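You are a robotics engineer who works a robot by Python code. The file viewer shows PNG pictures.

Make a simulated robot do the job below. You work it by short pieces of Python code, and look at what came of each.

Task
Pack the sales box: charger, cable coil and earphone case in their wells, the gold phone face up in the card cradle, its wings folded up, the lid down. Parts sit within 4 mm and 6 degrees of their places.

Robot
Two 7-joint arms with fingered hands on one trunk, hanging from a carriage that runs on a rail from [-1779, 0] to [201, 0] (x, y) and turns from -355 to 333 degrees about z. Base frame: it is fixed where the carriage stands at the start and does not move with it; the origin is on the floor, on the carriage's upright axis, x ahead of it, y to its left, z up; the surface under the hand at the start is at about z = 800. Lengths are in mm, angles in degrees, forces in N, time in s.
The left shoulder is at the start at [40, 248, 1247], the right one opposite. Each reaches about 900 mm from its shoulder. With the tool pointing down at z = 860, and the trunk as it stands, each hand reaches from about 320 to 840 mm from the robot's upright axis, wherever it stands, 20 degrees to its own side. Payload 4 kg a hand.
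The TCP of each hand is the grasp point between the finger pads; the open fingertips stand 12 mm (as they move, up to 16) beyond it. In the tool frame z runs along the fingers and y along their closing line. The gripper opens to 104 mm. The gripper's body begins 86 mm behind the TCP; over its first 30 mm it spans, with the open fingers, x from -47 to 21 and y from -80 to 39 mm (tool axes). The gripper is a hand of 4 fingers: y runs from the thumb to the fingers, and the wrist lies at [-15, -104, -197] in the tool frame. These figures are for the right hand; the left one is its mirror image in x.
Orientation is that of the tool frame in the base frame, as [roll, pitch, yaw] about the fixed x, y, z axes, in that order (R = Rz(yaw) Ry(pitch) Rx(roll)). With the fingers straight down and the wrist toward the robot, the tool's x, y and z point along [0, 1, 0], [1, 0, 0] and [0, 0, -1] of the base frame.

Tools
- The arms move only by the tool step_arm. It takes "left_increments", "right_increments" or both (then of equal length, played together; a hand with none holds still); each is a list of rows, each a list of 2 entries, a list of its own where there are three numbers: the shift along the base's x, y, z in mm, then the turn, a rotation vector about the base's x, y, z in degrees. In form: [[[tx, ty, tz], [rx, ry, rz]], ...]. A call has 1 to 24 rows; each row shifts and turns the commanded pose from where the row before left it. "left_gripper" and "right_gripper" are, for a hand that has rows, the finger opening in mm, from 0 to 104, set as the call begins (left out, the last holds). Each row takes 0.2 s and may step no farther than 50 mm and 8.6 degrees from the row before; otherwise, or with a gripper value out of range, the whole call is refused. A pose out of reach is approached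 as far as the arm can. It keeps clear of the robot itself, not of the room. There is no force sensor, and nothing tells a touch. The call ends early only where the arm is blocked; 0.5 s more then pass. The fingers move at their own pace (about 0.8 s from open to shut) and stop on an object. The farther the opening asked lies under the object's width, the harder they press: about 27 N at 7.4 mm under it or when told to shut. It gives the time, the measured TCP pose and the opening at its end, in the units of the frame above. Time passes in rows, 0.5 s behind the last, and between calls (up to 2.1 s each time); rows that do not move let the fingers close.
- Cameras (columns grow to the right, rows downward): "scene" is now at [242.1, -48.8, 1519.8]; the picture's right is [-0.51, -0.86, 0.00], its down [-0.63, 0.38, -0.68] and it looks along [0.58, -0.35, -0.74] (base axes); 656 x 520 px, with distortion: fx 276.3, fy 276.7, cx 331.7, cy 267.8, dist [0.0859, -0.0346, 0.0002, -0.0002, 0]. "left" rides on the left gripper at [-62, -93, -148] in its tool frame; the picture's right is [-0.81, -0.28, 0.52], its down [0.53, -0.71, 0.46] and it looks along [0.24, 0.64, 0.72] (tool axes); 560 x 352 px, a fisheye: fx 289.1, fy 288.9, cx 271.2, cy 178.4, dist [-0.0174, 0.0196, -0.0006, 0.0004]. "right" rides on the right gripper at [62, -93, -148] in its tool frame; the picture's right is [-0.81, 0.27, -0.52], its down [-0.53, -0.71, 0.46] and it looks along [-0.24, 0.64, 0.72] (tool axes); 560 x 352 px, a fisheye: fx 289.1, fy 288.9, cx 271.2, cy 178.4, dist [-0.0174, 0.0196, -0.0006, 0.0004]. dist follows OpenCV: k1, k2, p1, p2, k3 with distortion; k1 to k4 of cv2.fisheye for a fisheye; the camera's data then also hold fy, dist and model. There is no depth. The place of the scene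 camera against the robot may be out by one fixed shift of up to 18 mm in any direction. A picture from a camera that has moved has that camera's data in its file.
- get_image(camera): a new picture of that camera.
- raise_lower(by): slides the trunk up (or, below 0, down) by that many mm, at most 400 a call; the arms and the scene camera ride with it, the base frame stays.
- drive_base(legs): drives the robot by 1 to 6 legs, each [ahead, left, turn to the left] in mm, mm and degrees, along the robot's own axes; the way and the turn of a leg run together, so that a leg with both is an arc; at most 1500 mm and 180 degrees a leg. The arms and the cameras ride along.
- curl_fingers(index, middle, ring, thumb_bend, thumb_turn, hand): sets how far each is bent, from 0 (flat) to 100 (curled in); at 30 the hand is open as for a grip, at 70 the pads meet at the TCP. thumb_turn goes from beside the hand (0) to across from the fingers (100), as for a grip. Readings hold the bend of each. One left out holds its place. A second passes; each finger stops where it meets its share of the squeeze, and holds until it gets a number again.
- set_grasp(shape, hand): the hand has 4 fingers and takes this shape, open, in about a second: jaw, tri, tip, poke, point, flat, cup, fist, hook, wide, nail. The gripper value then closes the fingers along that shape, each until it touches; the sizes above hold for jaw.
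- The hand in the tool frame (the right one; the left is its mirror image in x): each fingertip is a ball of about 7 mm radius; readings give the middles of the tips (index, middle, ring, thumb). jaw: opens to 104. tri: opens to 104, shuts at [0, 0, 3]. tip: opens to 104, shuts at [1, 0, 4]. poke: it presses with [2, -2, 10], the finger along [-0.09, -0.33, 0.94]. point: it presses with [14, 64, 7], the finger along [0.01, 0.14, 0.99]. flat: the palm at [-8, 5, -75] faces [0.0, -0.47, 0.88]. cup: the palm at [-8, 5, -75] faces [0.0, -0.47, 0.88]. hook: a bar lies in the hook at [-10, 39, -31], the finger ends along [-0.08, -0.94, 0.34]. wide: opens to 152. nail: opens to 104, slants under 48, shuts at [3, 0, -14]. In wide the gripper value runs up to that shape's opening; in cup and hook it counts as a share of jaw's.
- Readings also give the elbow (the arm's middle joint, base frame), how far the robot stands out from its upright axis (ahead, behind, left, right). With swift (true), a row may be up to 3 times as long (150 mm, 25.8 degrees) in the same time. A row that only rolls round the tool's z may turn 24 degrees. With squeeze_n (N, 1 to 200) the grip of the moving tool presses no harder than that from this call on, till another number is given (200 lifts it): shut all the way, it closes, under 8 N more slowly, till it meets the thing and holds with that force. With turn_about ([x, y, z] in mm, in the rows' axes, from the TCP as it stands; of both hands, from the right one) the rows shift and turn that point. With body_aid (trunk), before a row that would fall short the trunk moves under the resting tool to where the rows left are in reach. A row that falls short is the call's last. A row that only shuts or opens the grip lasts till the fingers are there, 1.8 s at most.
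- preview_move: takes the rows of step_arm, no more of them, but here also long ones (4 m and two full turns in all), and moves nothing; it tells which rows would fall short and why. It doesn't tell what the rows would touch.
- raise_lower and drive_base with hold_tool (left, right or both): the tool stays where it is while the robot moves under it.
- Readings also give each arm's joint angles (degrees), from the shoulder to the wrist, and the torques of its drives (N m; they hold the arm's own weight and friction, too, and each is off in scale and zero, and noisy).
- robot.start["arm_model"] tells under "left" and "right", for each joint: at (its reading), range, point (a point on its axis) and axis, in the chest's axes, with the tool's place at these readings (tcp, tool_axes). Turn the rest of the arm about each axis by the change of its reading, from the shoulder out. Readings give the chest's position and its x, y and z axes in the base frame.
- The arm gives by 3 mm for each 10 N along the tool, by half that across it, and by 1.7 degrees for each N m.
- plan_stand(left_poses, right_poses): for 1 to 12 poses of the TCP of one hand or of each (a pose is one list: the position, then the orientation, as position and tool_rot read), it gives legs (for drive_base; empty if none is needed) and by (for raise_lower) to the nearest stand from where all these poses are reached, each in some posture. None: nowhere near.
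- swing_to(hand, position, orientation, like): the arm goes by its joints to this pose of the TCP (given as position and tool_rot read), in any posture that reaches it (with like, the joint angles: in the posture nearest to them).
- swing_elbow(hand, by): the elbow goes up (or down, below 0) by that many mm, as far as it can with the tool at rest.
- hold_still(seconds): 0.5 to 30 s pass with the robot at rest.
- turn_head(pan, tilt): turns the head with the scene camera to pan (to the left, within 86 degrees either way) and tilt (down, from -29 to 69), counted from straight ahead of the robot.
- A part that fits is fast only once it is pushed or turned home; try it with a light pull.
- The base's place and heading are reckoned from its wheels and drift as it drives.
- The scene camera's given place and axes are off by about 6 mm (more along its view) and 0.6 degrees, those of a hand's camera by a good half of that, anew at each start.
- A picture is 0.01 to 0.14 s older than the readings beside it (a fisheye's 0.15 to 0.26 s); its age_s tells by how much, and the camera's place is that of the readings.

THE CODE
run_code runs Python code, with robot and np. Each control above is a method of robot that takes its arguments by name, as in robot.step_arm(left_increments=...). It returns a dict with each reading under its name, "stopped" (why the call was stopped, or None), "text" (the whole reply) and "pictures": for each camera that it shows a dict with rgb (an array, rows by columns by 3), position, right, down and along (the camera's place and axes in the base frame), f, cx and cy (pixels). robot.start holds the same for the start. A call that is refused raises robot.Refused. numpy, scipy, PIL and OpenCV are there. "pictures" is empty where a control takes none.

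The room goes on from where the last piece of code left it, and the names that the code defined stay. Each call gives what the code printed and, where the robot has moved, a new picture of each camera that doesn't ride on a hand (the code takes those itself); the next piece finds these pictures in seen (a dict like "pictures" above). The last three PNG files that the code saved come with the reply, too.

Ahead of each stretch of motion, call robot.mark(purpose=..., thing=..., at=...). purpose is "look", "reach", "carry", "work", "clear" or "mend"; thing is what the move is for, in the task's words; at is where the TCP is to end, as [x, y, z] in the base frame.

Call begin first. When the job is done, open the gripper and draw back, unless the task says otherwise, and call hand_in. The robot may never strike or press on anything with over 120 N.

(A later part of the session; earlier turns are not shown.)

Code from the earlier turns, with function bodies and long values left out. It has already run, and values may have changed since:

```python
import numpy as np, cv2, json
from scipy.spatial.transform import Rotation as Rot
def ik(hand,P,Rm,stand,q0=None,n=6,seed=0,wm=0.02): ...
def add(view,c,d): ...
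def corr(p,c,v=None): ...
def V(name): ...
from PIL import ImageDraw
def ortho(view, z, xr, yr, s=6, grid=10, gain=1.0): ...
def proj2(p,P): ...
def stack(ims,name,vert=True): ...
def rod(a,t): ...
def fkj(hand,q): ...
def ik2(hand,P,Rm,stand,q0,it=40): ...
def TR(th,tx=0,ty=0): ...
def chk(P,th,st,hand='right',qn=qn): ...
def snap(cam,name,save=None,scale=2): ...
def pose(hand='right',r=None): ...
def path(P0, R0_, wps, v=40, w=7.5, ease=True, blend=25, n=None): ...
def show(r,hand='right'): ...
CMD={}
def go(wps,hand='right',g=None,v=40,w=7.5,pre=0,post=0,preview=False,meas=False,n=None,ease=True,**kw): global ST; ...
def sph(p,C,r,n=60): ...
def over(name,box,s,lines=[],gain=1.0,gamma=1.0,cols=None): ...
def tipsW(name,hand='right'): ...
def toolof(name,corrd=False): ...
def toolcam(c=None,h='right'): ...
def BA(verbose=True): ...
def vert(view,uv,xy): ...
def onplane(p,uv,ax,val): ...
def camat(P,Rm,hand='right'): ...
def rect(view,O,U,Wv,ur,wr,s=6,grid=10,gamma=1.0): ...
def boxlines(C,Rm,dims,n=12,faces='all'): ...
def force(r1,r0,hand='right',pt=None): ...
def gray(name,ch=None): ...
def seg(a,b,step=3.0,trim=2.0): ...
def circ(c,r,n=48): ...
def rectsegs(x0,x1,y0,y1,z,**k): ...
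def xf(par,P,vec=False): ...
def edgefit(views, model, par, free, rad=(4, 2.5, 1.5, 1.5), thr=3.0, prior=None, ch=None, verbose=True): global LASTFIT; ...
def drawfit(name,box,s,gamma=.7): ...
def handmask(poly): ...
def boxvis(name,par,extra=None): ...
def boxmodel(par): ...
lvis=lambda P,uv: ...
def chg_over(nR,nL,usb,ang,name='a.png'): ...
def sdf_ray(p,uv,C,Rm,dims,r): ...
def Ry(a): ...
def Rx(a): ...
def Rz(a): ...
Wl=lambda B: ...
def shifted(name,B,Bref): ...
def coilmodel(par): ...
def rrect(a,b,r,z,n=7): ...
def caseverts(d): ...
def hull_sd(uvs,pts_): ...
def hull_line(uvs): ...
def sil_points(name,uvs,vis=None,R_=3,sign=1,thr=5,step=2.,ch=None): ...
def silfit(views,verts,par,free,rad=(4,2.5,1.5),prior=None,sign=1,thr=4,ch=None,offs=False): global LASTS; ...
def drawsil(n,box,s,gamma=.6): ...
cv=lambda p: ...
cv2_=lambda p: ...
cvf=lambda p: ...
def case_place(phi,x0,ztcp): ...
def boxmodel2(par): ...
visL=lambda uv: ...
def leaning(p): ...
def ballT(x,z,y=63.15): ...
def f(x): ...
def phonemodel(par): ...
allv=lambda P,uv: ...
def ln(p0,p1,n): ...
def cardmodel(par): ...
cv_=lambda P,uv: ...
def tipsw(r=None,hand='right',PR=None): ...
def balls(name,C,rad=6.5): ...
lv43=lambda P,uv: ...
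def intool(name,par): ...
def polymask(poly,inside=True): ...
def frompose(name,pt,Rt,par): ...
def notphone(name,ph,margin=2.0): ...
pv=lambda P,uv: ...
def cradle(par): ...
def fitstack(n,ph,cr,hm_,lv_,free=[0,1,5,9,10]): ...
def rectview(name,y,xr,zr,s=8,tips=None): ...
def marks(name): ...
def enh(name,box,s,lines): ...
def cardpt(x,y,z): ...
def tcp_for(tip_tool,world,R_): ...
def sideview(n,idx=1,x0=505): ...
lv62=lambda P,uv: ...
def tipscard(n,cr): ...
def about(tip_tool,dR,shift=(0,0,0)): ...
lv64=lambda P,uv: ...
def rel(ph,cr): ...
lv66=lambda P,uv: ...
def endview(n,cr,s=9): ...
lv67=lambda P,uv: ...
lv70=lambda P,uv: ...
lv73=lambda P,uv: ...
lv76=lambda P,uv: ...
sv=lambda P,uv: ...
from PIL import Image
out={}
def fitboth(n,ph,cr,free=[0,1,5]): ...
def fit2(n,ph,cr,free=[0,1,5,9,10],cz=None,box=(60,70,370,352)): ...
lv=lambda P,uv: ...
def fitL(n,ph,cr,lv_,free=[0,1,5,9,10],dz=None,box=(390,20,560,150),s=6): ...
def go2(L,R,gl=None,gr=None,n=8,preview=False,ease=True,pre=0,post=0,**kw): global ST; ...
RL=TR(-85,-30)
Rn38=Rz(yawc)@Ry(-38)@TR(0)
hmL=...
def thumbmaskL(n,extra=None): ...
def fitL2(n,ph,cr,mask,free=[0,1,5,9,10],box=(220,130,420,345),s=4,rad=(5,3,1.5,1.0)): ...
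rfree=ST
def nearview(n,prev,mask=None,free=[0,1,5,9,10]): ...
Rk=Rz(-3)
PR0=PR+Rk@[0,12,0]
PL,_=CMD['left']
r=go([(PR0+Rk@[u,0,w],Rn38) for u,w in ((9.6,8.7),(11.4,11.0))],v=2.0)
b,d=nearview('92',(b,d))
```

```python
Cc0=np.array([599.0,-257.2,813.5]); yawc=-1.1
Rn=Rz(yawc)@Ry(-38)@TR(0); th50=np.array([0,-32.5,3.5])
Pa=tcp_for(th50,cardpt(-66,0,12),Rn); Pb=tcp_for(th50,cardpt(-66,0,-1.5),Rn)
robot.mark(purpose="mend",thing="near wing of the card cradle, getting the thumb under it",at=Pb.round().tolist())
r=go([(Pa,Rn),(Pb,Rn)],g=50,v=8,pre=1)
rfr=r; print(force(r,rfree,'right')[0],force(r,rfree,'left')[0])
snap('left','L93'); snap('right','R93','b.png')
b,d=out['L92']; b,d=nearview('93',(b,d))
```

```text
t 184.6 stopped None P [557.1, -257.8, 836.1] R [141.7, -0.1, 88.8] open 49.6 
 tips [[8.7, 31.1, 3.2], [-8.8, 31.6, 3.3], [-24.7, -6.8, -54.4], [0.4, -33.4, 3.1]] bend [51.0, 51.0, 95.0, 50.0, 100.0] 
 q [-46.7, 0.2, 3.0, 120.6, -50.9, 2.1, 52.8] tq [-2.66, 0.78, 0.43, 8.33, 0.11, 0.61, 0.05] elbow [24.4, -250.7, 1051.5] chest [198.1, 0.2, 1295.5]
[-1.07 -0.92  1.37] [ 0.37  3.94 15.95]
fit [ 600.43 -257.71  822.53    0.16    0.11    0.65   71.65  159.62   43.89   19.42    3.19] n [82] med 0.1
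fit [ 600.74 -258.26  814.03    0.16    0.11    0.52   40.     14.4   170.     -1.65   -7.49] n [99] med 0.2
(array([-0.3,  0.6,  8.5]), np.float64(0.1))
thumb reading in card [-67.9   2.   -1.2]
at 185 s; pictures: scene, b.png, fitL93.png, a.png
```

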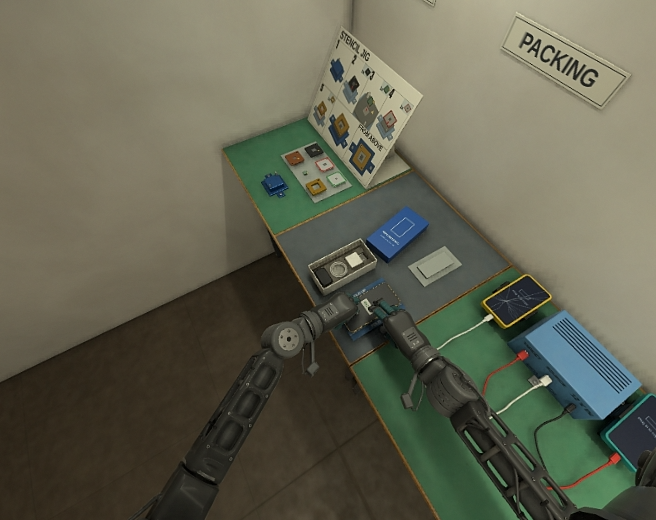

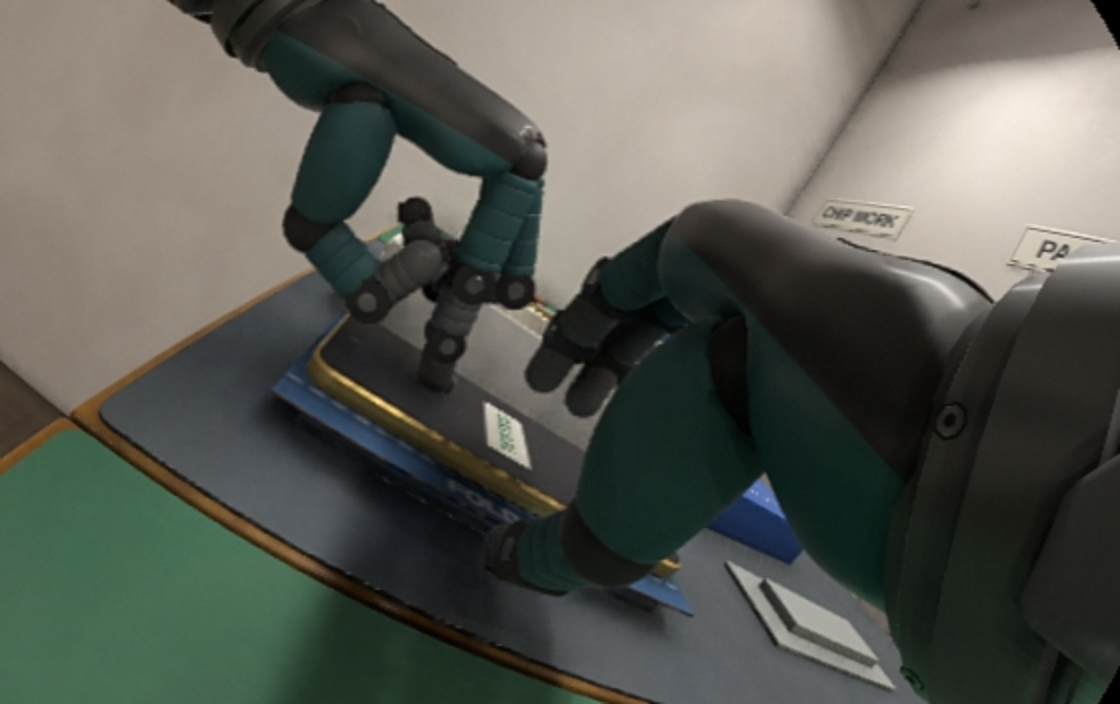

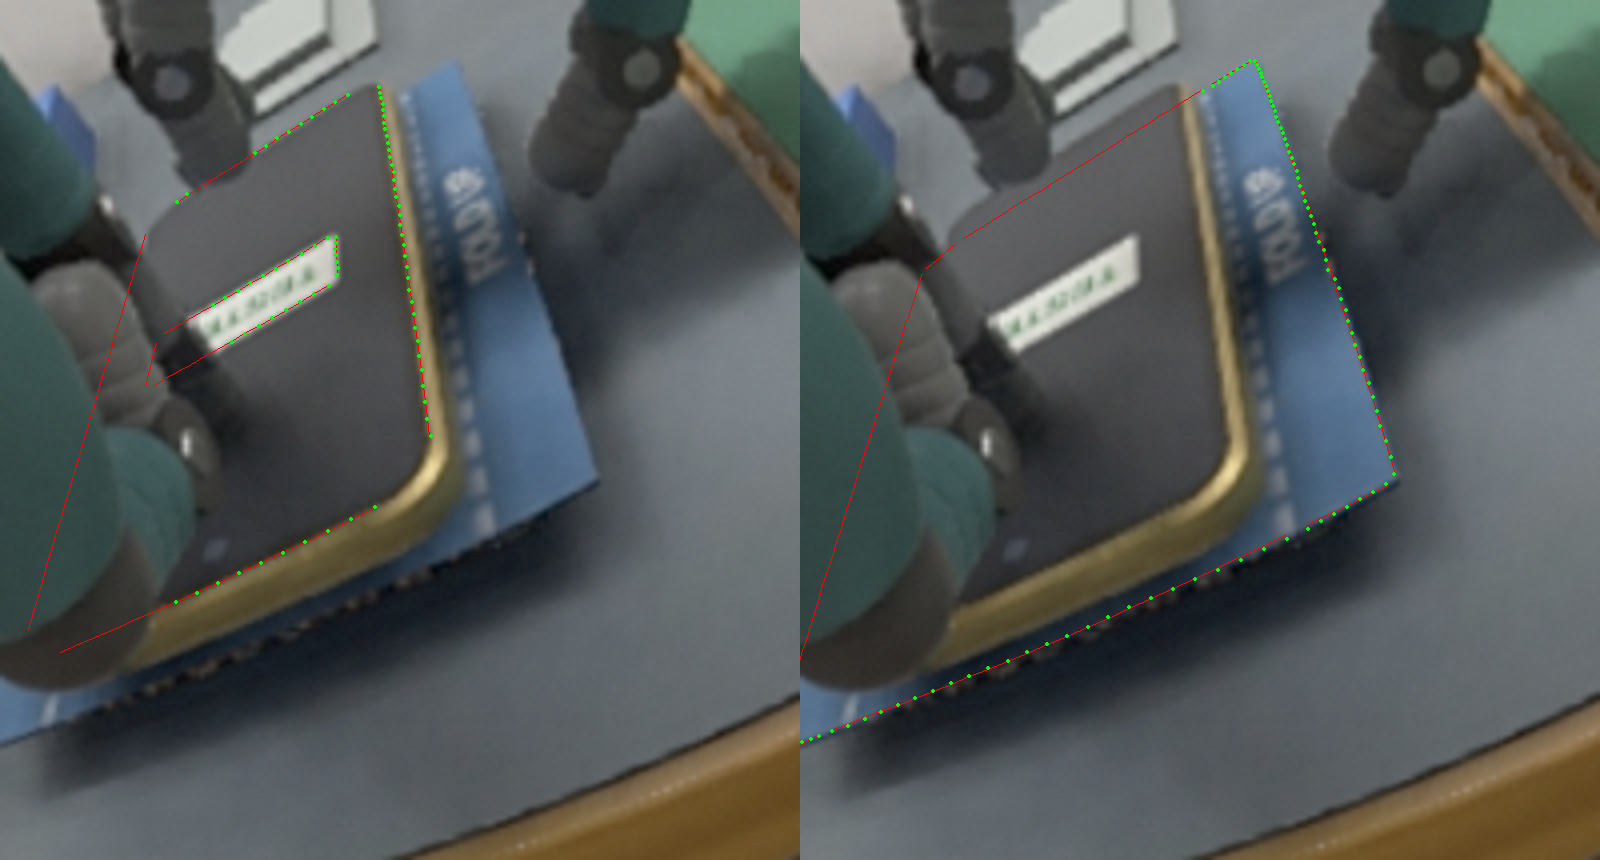

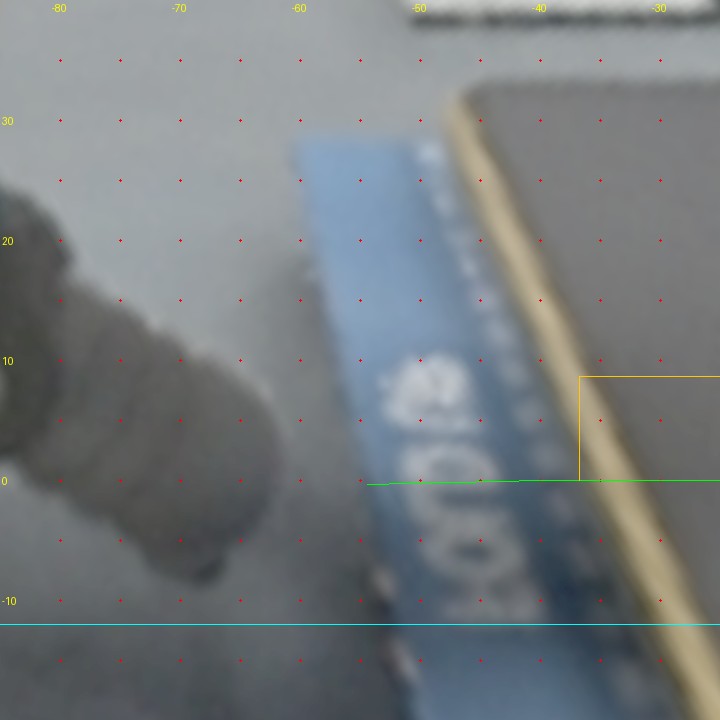

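```python
yawc=0.5; Rk=Rz(yawc); PR1,_=CMD['right']
robot.mark(purpose="work",thing="near wing of the card cradle, folding it up",at=(PR1+[22,5,5]).round().tolist())
r=go([(PR1+Rk@[u,y,w],Rn) for u,y,w in ((3,5,-5.2),(7,5,-5.3),(13,5,-4.8))],v=2.5)
print(force(r,rfr,'right')[0],force(r,rfree,'left')[0])
snap('left','L94'); snap('right','R94','b.png')
b,d=out['L93']; d=d.copy(); d[9]=15; b,d=nearview('94',(b,d))
```

```text
t 186.9 stopped None P [565.8, -252.8, 833.2] R [142.3, 0.1, 88.7] open 51.4 
 tips [[8.7, 31.1, 3.2], [-8.8, 31.6, 3.3], [-24.7, -6.8, -54.4], [-0.3, -33.2, 2.9]] bend [51.0, 51.0, 95.0, 49.0, 100.0] 
 q [-44.7, 1.9, 1.4, 119.8, -50.4, -0.7, 52.9] tq [-1.53, 0.67, -0.11, 5.57, -0.01, 0.19, -0.04] elbow [33.1, -259.3, 1046.3] chest [199.9, 0.3, 1296.7]
[-8.41 -1.09  8.41] [ 1.72  3.51 16.16]
fit [ 600.27 -257.06  822.93    0.28    0.08    0.71   71.65  159.62   43.89   19.42    3.19] n [82] med 0.1
fit [ 600.6  -257.74  814.43    0.28    0.08    0.52   40.     14.4   170.     -0.52   -9.44] n [81] med 0.11
(array([-0.3,  0.7,  8.5]), np.float64(0.2))
thumb reading in card [-59.2   5.7  -3.9]
at 187 s; pictures: scene, b.png, fitL94.png, a.png
```

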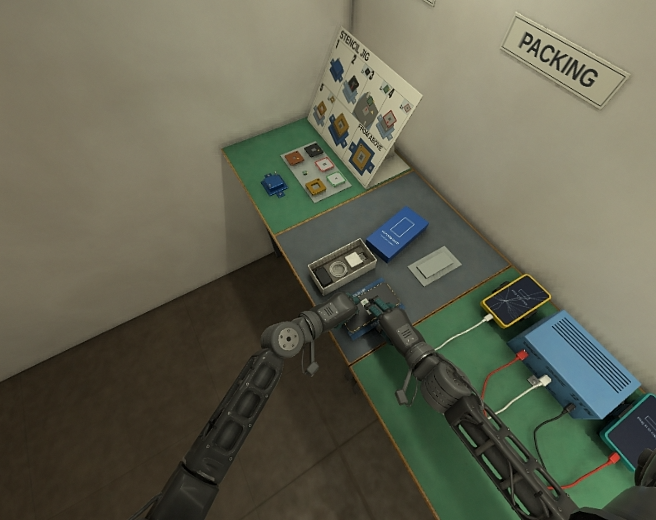

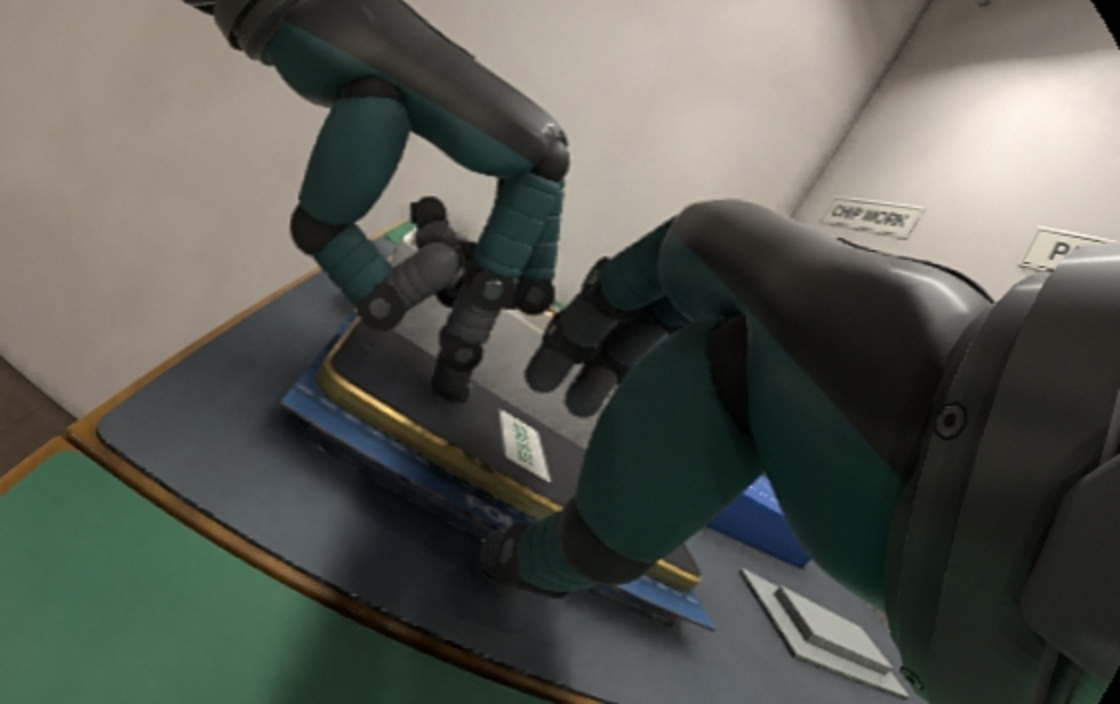

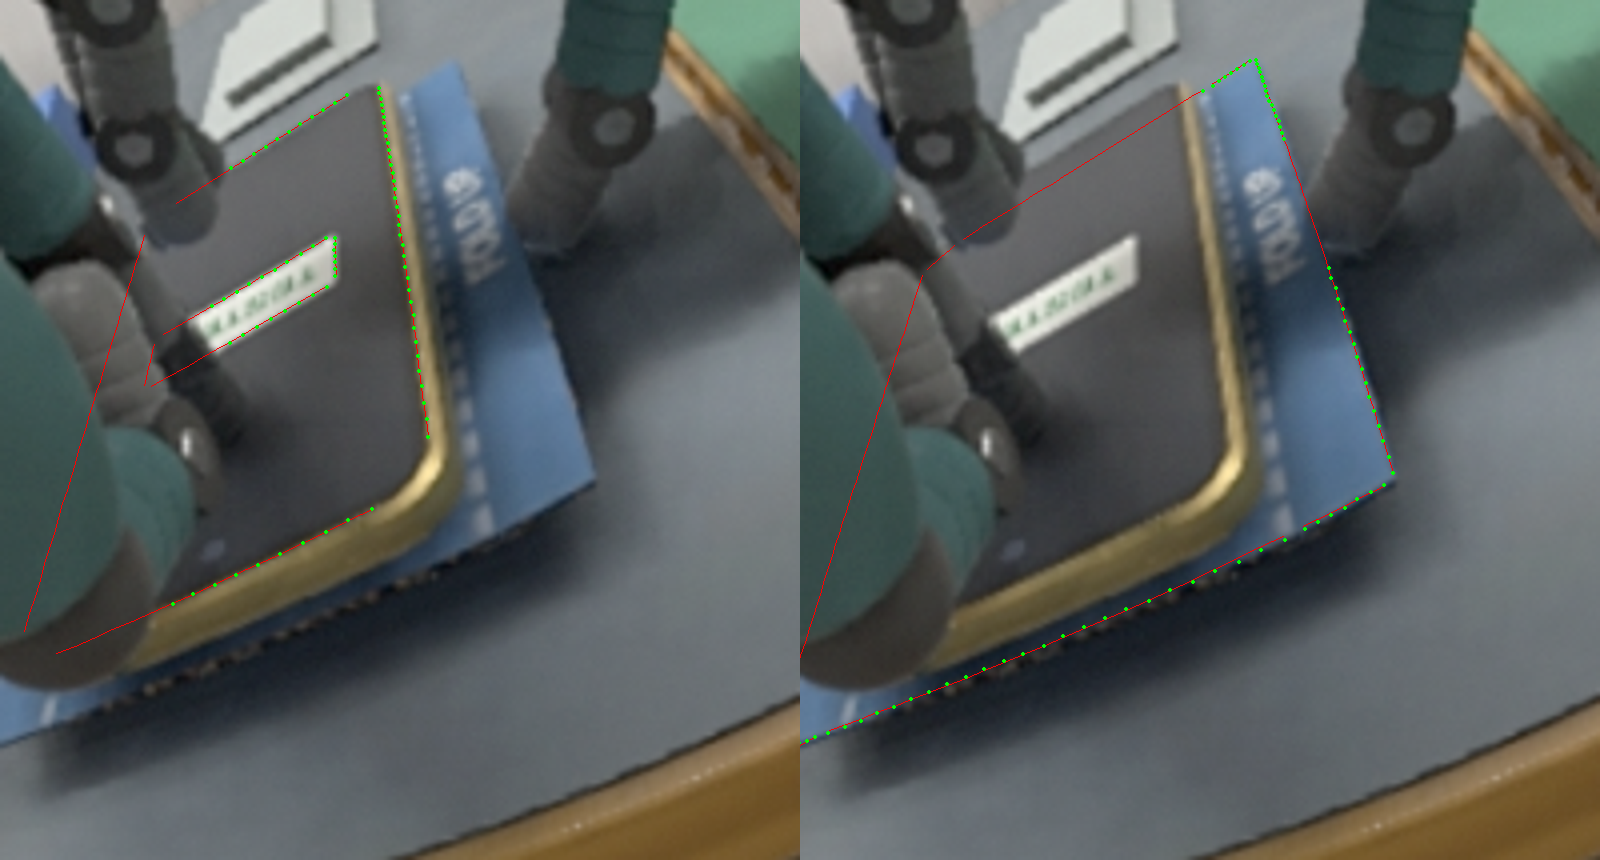

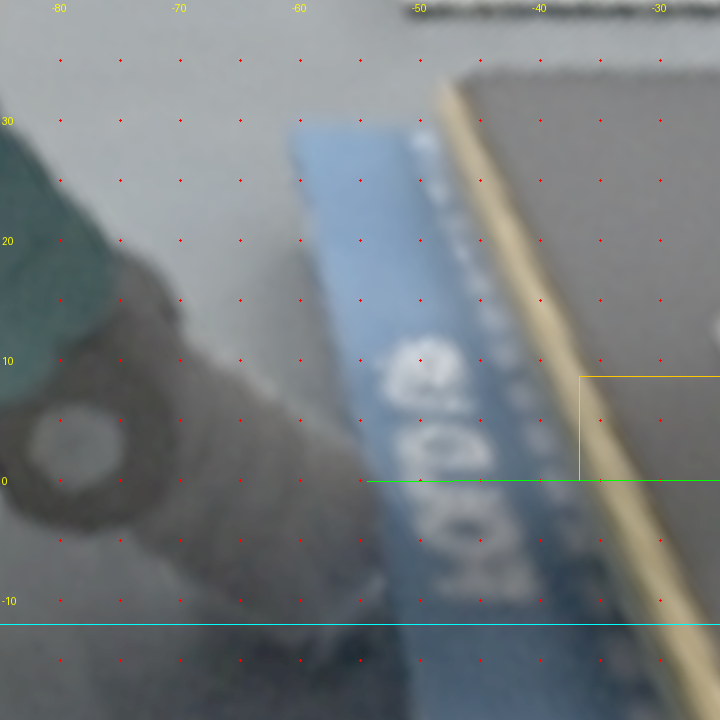

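```python
r=go([(PR1+Rk@[u,y,w],Rn) for u,y,w in ((13.5,5,-2.5),(15.5,5,-0.5),(17.5,5,3.5))],v=2.0)
print(force(r,rfr,'right')[0],force(r,rfree,'left')[0])
snap('left','L95'); snap('right','R95','b.png')
b,d=out['L94']; d=d.copy(); d[9]=40; b,d=nearview('95',(b,d))
```

```text
t 188.8 stopped None P [572.2, -253.0, 837.0] R [142.0, 0.1, 88.8] open 49.4 
 tips [[8.7, 31.1, 3.2], [-8.8, 31.6, 3.3], [-24.7, -6.8, -54.4], [0.8, -32.5, 1.9]] bend [51.0, 51.0, 95.0, 51.0, 100.0] 
 q [-44.0, 2.7, 1.0, 120.1, -49.9, -1.7, 53.0] tq [-1.08, 0.97, 0.75, 10.49, 0.09, 0.94, 0.11] elbow [33.3, -262.2, 1046.5] chest [200.1, 0.6, 1296.7]
[-0.77  0.76 -3.64] [ 1.22  4.52 16.44]
fit [ 600.58 -257.65  822.86    0.21    0.07    0.73   71.65  159.62   43.89   19.42    3.19] n [86] med 0.1
fit [ 599.37 -258.27  814.36    0.21    0.07    0.6    40.     14.4   170.     45.36   -4.  ] n [71] med 0.22
(array([1.2, 0.6, 8.5]), np.float64(0.1))
thumb reading in card [-51.5   7.1   1. ]
at 189 s; pictures: scene, b.png, fitL95.png, a.png
```

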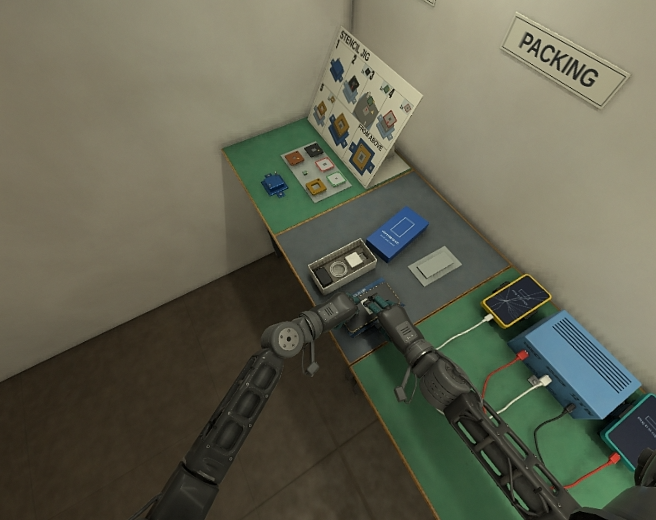

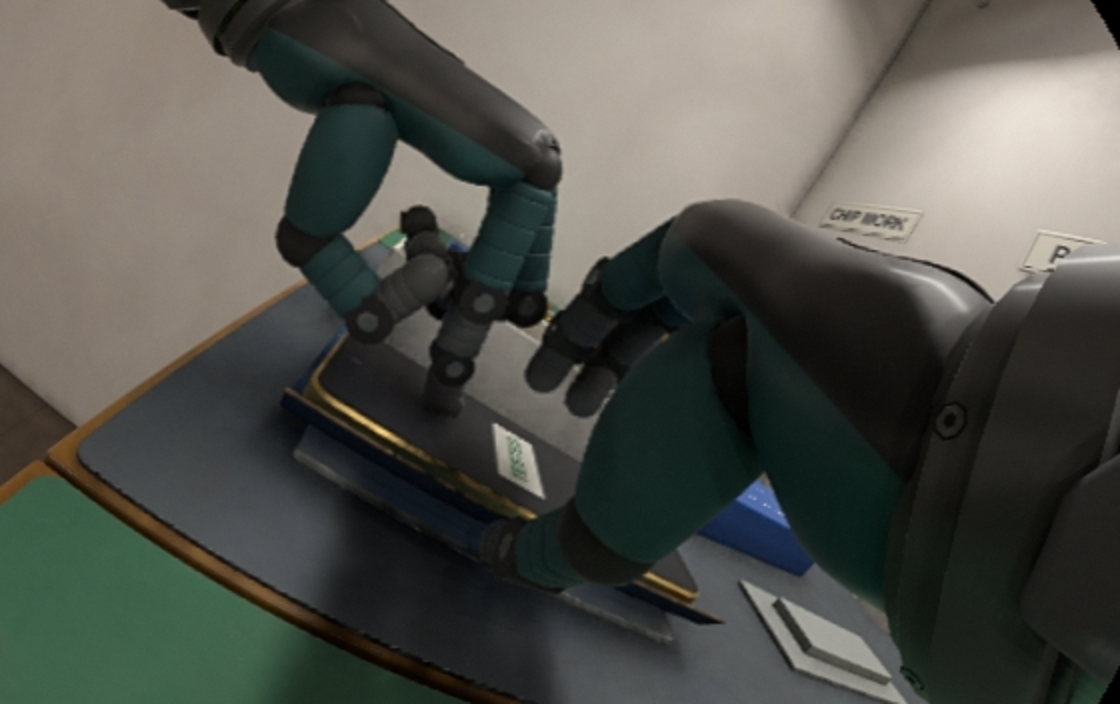

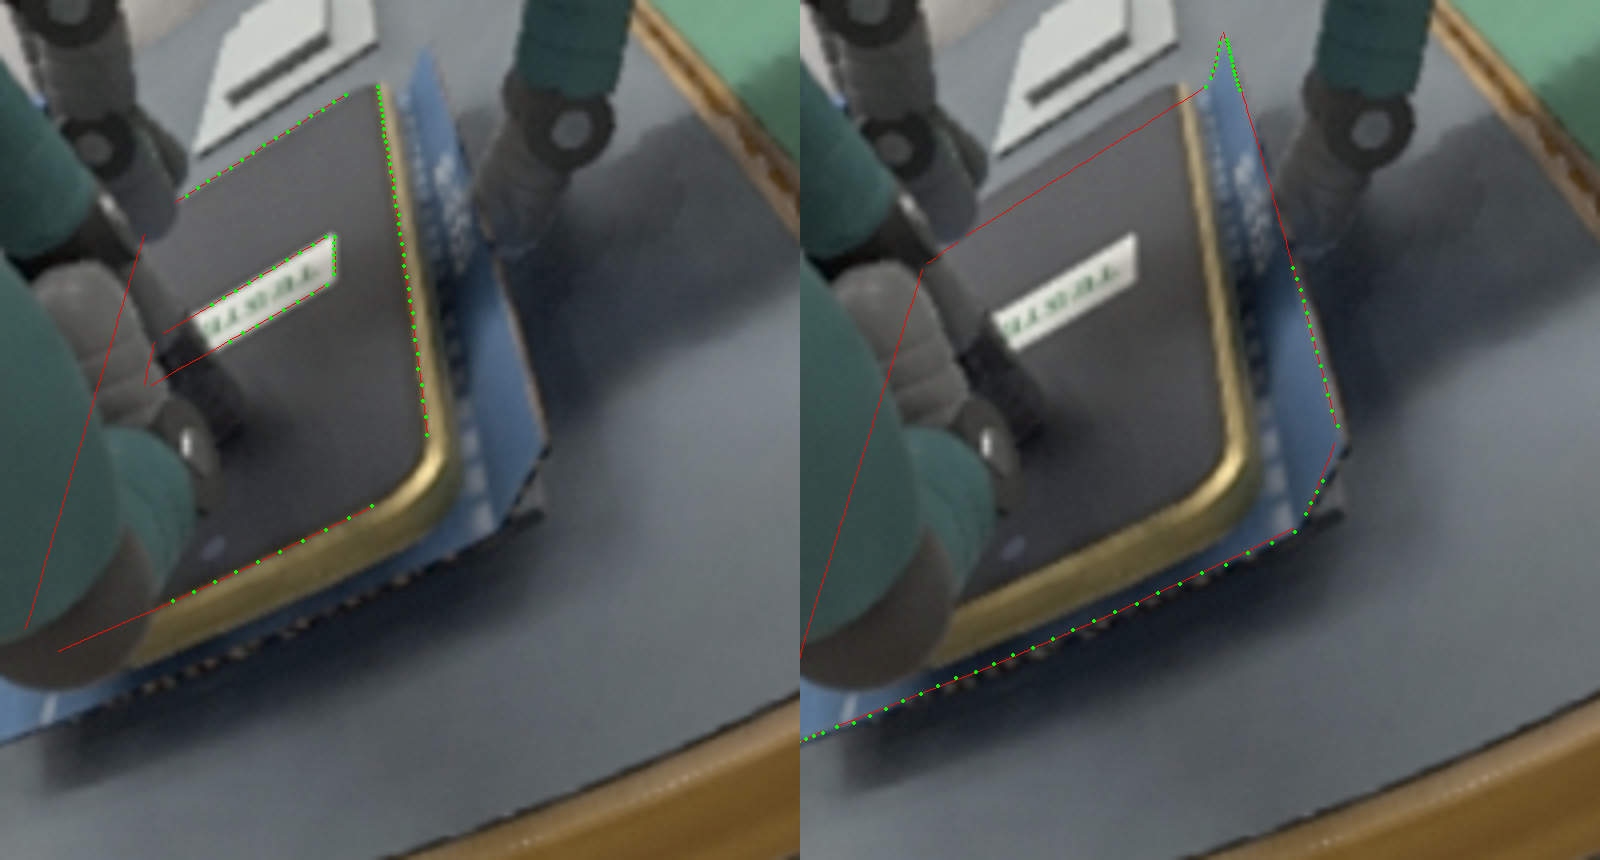

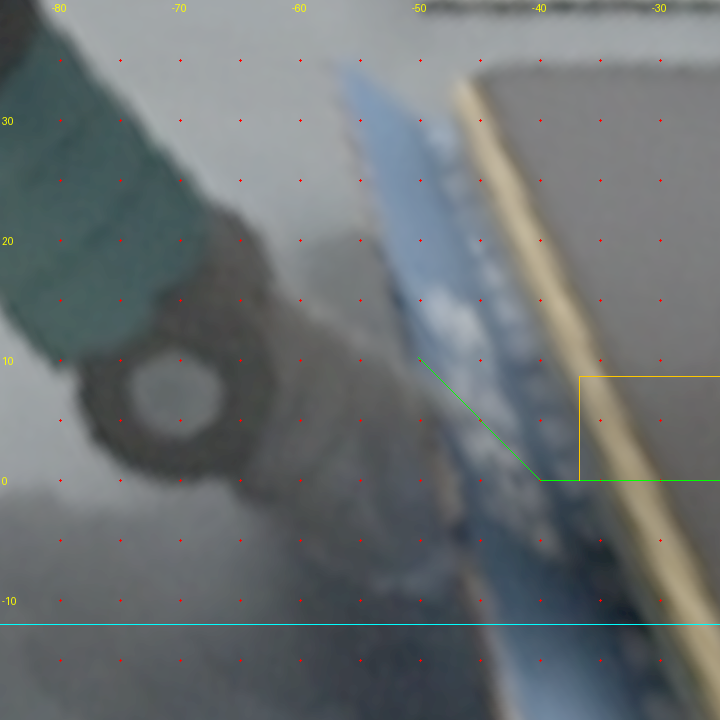

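```python
r=go([(PR1+Rk@[u,y,w],Rn) for u,y,w in ((18.9,5,7.7),(21.3,5,10.8))],v=2.5)
print(force(r,rfr,'right')[0],force(r,rfree,'left')[0])
snap('left','L96'); snap('right','R96','b.png')
b,d=out['L95']; d=d.copy(); d[9]=72; b,d=nearview('96',(b,d),free=[1,9])
```

```text
t 190.6 stopped None P [576.3, -252.9, 844.5] R [141.7, 0.0, 88.8] open 49.4 
 tips [[8.7, 31.1, 3.2], [-8.8, 31.6, 3.3], [-24.7, -6.8, -54.4], [-1.2, -33.3, 3.1]] bend [51.0, 51.0, 95.0, 51.0, 100.0] 
 q [-43.8, 4.3, 0.3, 121.3, -49.2, -3.6, 53.2] tq [-1.48, 1.31, 0.73, 10.18, 0.0, 0.8, 0.05] elbow [36.5, -270.7, 1041.3] chest [200.3, 0.5, 1296.7]
[-0.09  1.12 -3.3 ] [ 1.33  3.09 15.68]
fit [ 600.68 -257.75  822.8     0.2    -0.03    0.72   71.65  159.62   43.89   19.42    3.19] n [87] med 0.1
fit [ 600.68 -258.3   814.3     0.2    -0.03    0.72   40.     14.4   170.     67.81   -4.  ] n [47] med 0.28
(array([0. , 0.6, 8.5]), np.float64(0.0))
thumb reading in card [-48.5   5.3   7.1]
at 191 s; pictures: scene, b.png, fitL96.png, a.png
```

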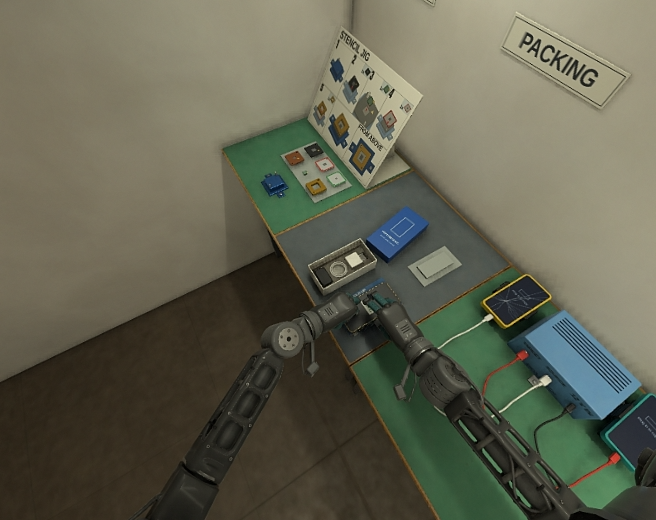

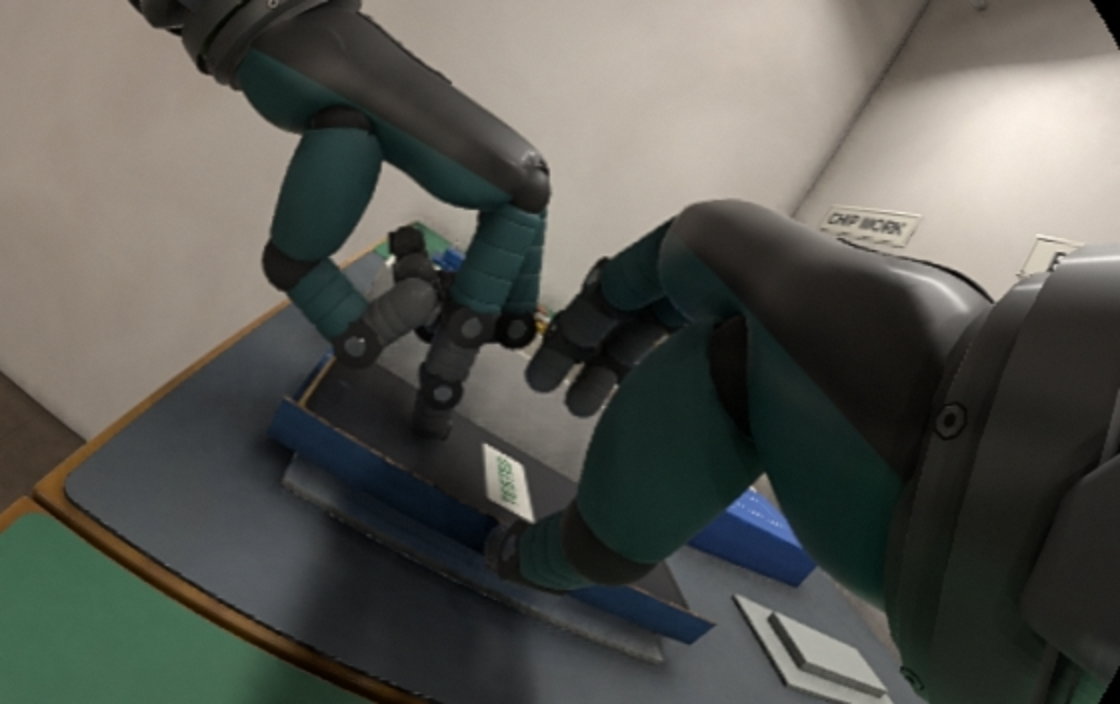

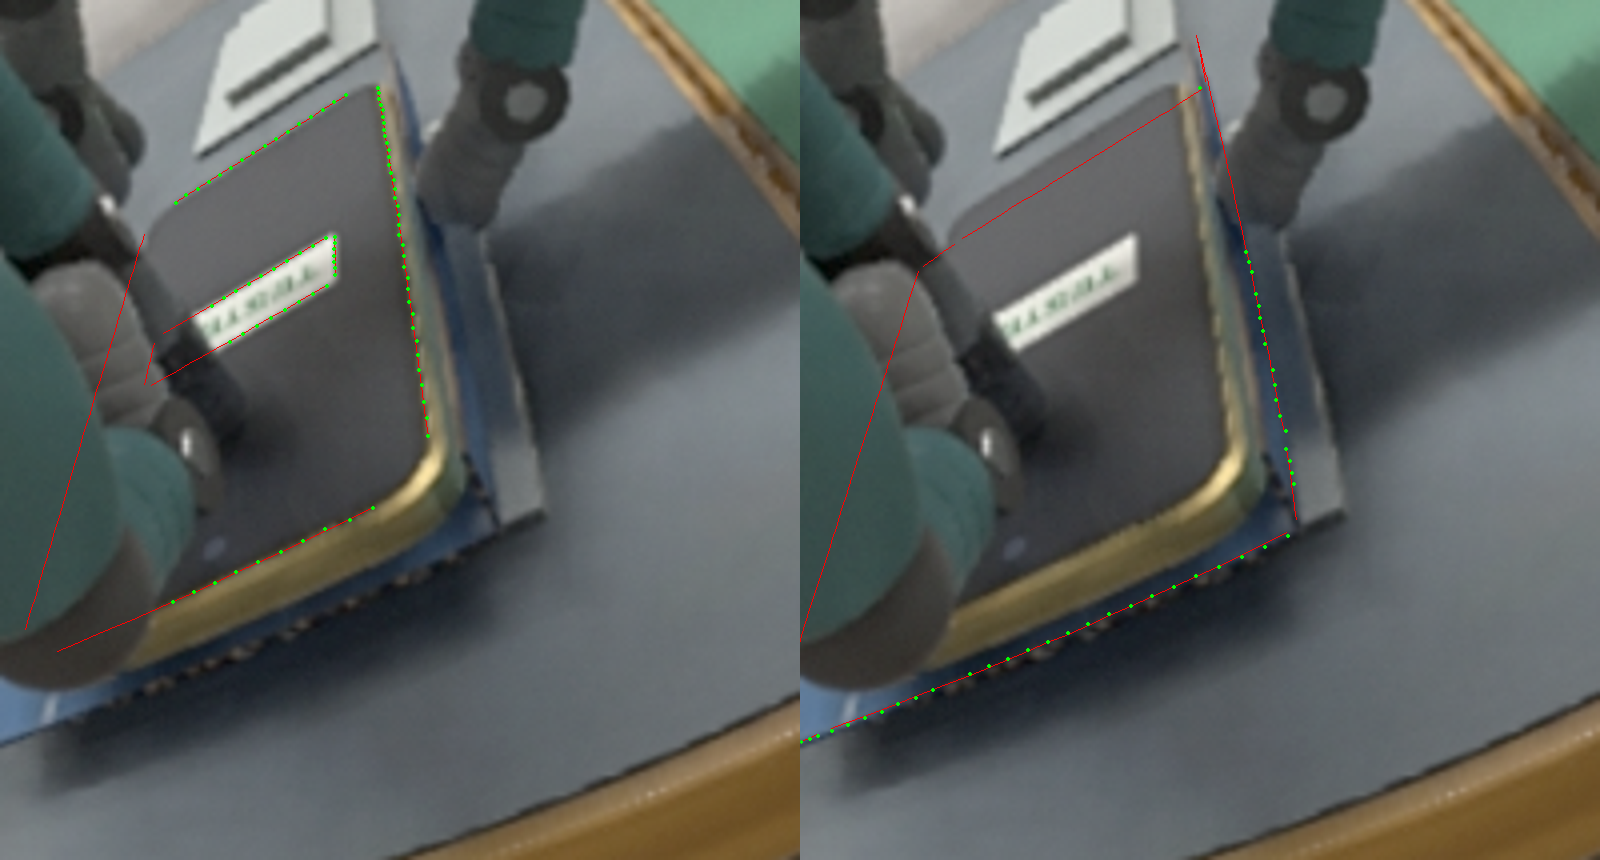

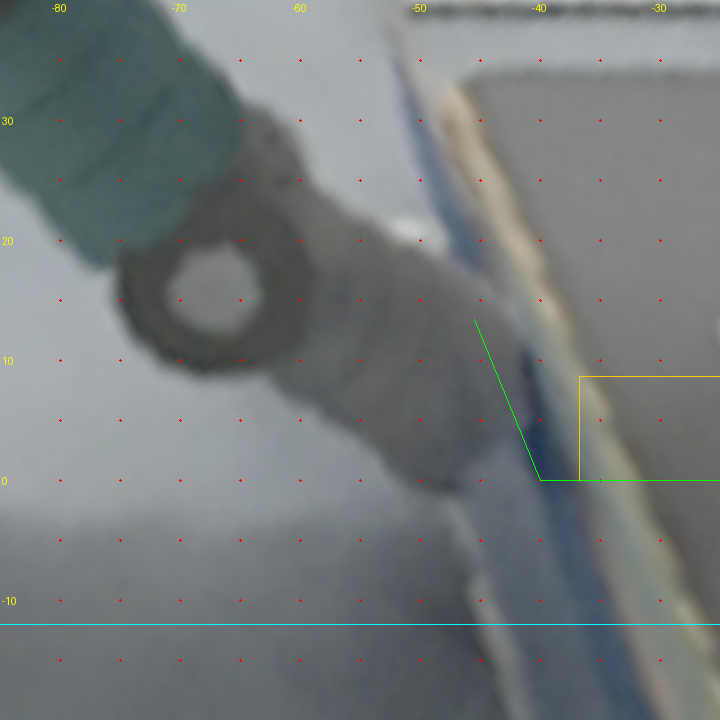

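```python
def endv(n,cr,xr=(-60,-25),s=20,yend=85,cam='L',wr=(22,-8)):
    Rm=Rot.from_euler('xyz',cr[3:6],degrees=True).as_matrix(); O=cr[:3]+Rm@[0,yend,0]; p=V(cam+n)
    U,W=np.meshgrid(np.arange(xr[0],xr[1],1/s),np.arange(wr[0],wr[1],-1/s)); P=O+U.reshape(-1,1)*Rm[:,0]+W.reshape(-1,1)*Rm[:,2]
    uv=proj2(p,P).astype(np.float32).reshape(*U.shape,2); im=cv2.remap(p['rgb'],uv[...,0],uv[...,1],cv2.INTER_CUBIC); im=Image.fromarray((255*(im/255.)**.5).astype(np.uint8)); d=ImageDraw.Draw(im)
    f=lambda u,w:((u-xr[0])*s,(wr[0]-w)*s); sg=-1 if xr[0]<0 else 1
    for a in range(0,121,15):
        q=f(sg*(40+14.4*np.cos(np.radians(a))),14.4*np.sin(np.radians(a))); d.ellipse([q[0]-2,q[1]-2,q[0]+2,q[1]+2],fill=(255,0,0)); d.text((q[0]+4,q[1]-12),str(a),fill=(255,255,0))
    q=f(sg*40,0); d.ellipse([q[0]-2,q[1]-2,q[0]+2,q[1]+2],fill=(255,0,0))
    return im
b,d=out['L96']; d=d.copy(); d[0]=600.9
stack([endv('95',d),endv('96',d)],'a.png',False)
```

```text
at 191 s; pictures: a.png
```

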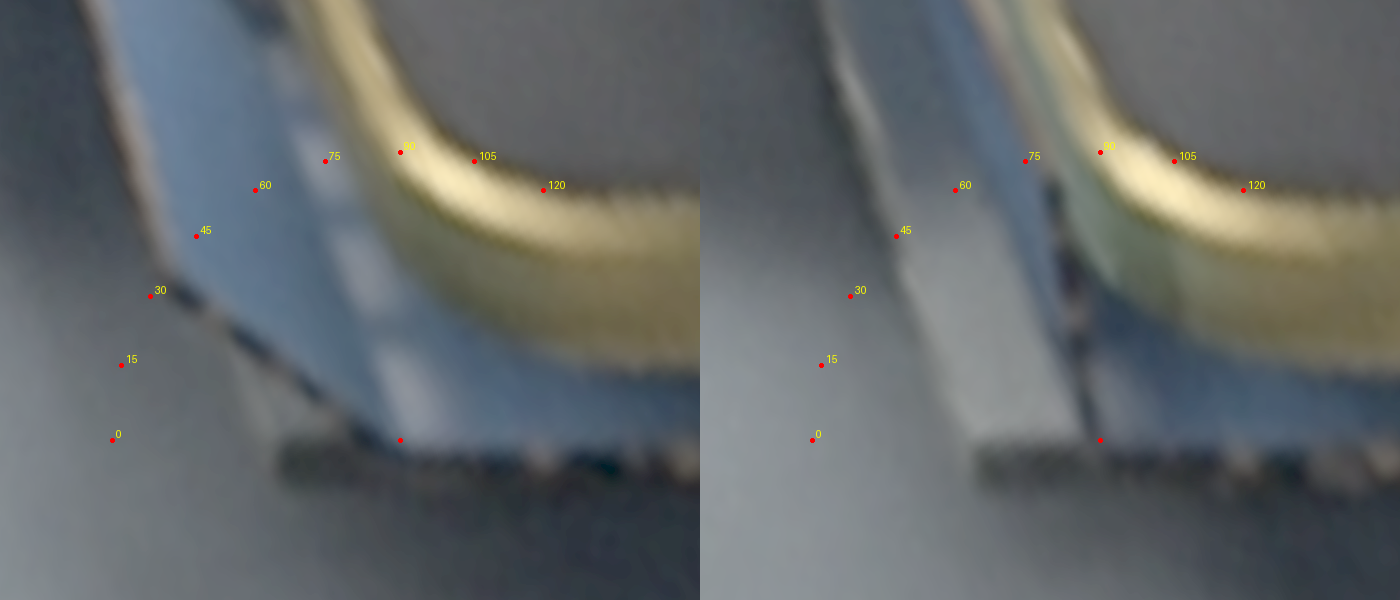

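```python
r=go([(PR1+Rk@[u,y,w],Rn) for u,y,w in ((23.2,5,12.4),(25.3,5,13.4))],v=2.5)
print(force(r,rfr,'right')[0],force(r,rfree,'left')[0])
snap('left','L97'); snap('right','R97','b.png')
def phL(n,ph,mask=None):
    mk=mask or hmL; return edgefit({'L'+n:lambda P,uv:mk(uv)},phonemodel,ph,[0,1,2,3,4,5],rad=(3,1.5,1.0),ch=(1,0,0))
def cardfrom(b,off=(0.25,-0.6,-8.5)):
    Rm=Rot.from_euler('xyz',b[3:6],degrees=True).as_matrix(); return np.r_[b[:3]+Rm@np.array(off),b[3:6],40,14.4,170,0,0]
hmL2=lambda uv:hmL(uv)&(uv[:,0]<305)
b=phL('97',out['L96'][0]); d=cardfrom(b)
stack([endv('97',d),enh('L97',(260,130,380,290),4) if False else Image.fromarray(V('L97')['rgb'][130:290,260:380]).resize((450,600),Image.BICUBIC)],'a.png',False)
```

```text
t 191.9 stopped None P [581.3, -253.7, 849.1] R [141.7, 0.0, 88.8] open 49.3 
 tips [[8.7, 31.1, 3.2], [-8.8, 31.6, 3.3], [-24.7, -6.8, -54.4], [0.4, -31.5, 3.0]] bend [51.0, 51.0, 95.0, 50.0, 100.0] 
 q [-43.2, 5.8, -0.3, 121.7, -48.4, -5.2, 53.5] tq [-2.0, 1.49, 0.9, 9.37, -0.05, 0.78, 0.04] elbow [38.7, -278.3, 1038.5] chest [200.3, 0.5, 1296.7]
[ 0.17  0.76 -2.2 ] [ 0.95  3.48 16.06]
fit [ 602.69 -258.26  822.52    0.11   -0.1     0.72   71.65  159.62   43.89   19.42    3.19] n [62] med 0.09
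at 192 s; pictures: scene, b.png, a.png
```

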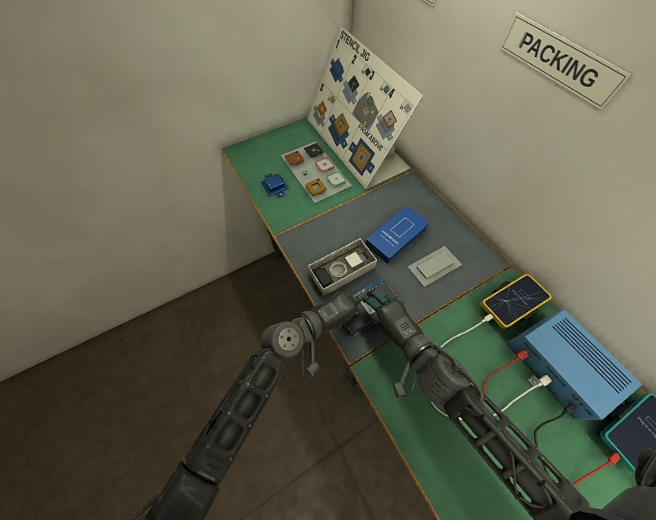

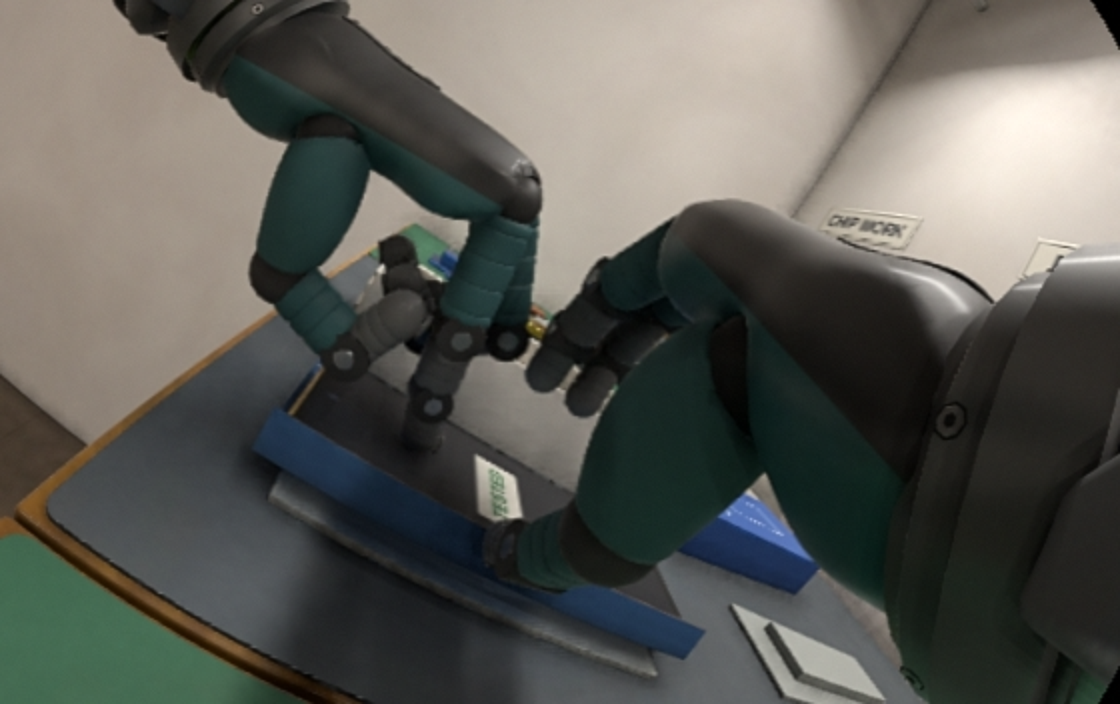

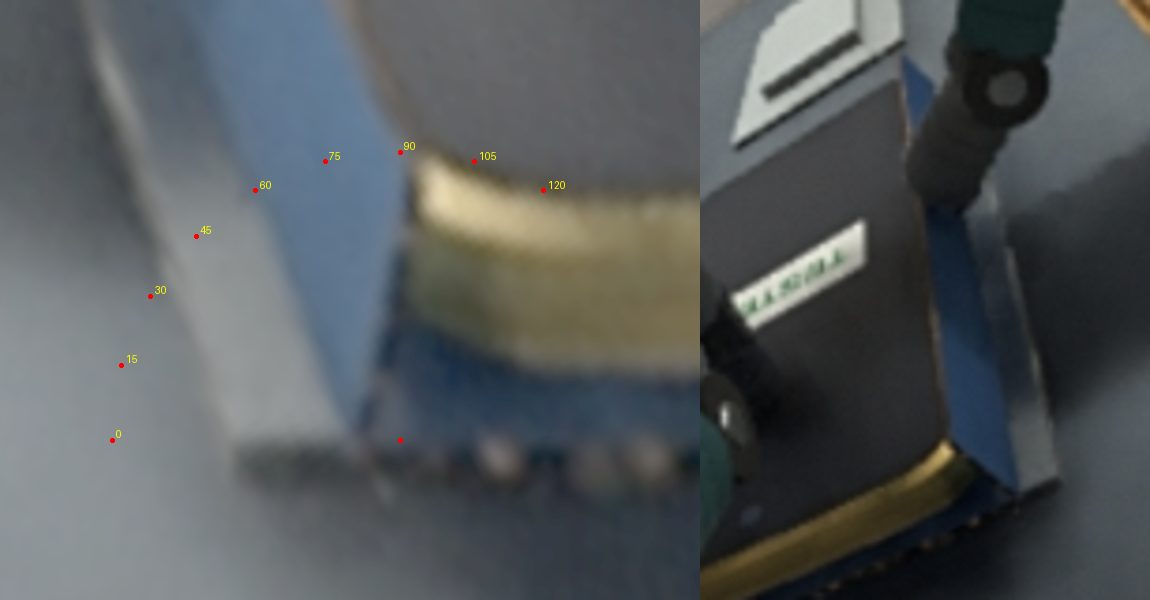

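```python
def toolview(n,x,yr=(-75,85),zr=(-70,20),s=6):
    P,R_=toolof('R'+n); p=V('L'+n)
    Y,Zz=np.meshgrid(np.arange(yr[0],yr[1],1/s),np.arange(zr[0],zr[1],1/s)); Q=P+np.stack([np.full(Y.size,x,float),Y.ravel(),Zz.ravel()],1)@R_.T
    uv=proj2(p,Q).astype(np.float32).reshape(*Y.shape,2); im=cv2.remap(p['rgb'],uv[...,0],uv[...,1],cv2.INTER_CUBIC); im=Image.fromarray((255*(im/255.)**.55).astype(np.uint8)); d=ImageDraw.Draw(im)
    for y in range(int(np.ceil(yr[0]/10))*10,yr[1],10):
        d.text(((y-yr[0])*s-6,2),str(y),fill=(255,255,0))
        for z in range(int(np.ceil(zr[0]/10))*10,zr[1],10): u=(y-yr[0])*s;v=(z-zr[0])*s; d.ellipse([u-1,v-1,u+1,v+1],fill=(255,0,0))
    for z in range(int(np.ceil(zr[0]/10))*10,zr[1],10): d.text((2,(z-zr[0])*s-5),str(z),fill=(255,255,0))
    return im
stack([toolview(n,14,(20,90)) for n in ('85','82','93','78')],'a.png',False)
```

```text
at 192 s; pictures: a.png
```

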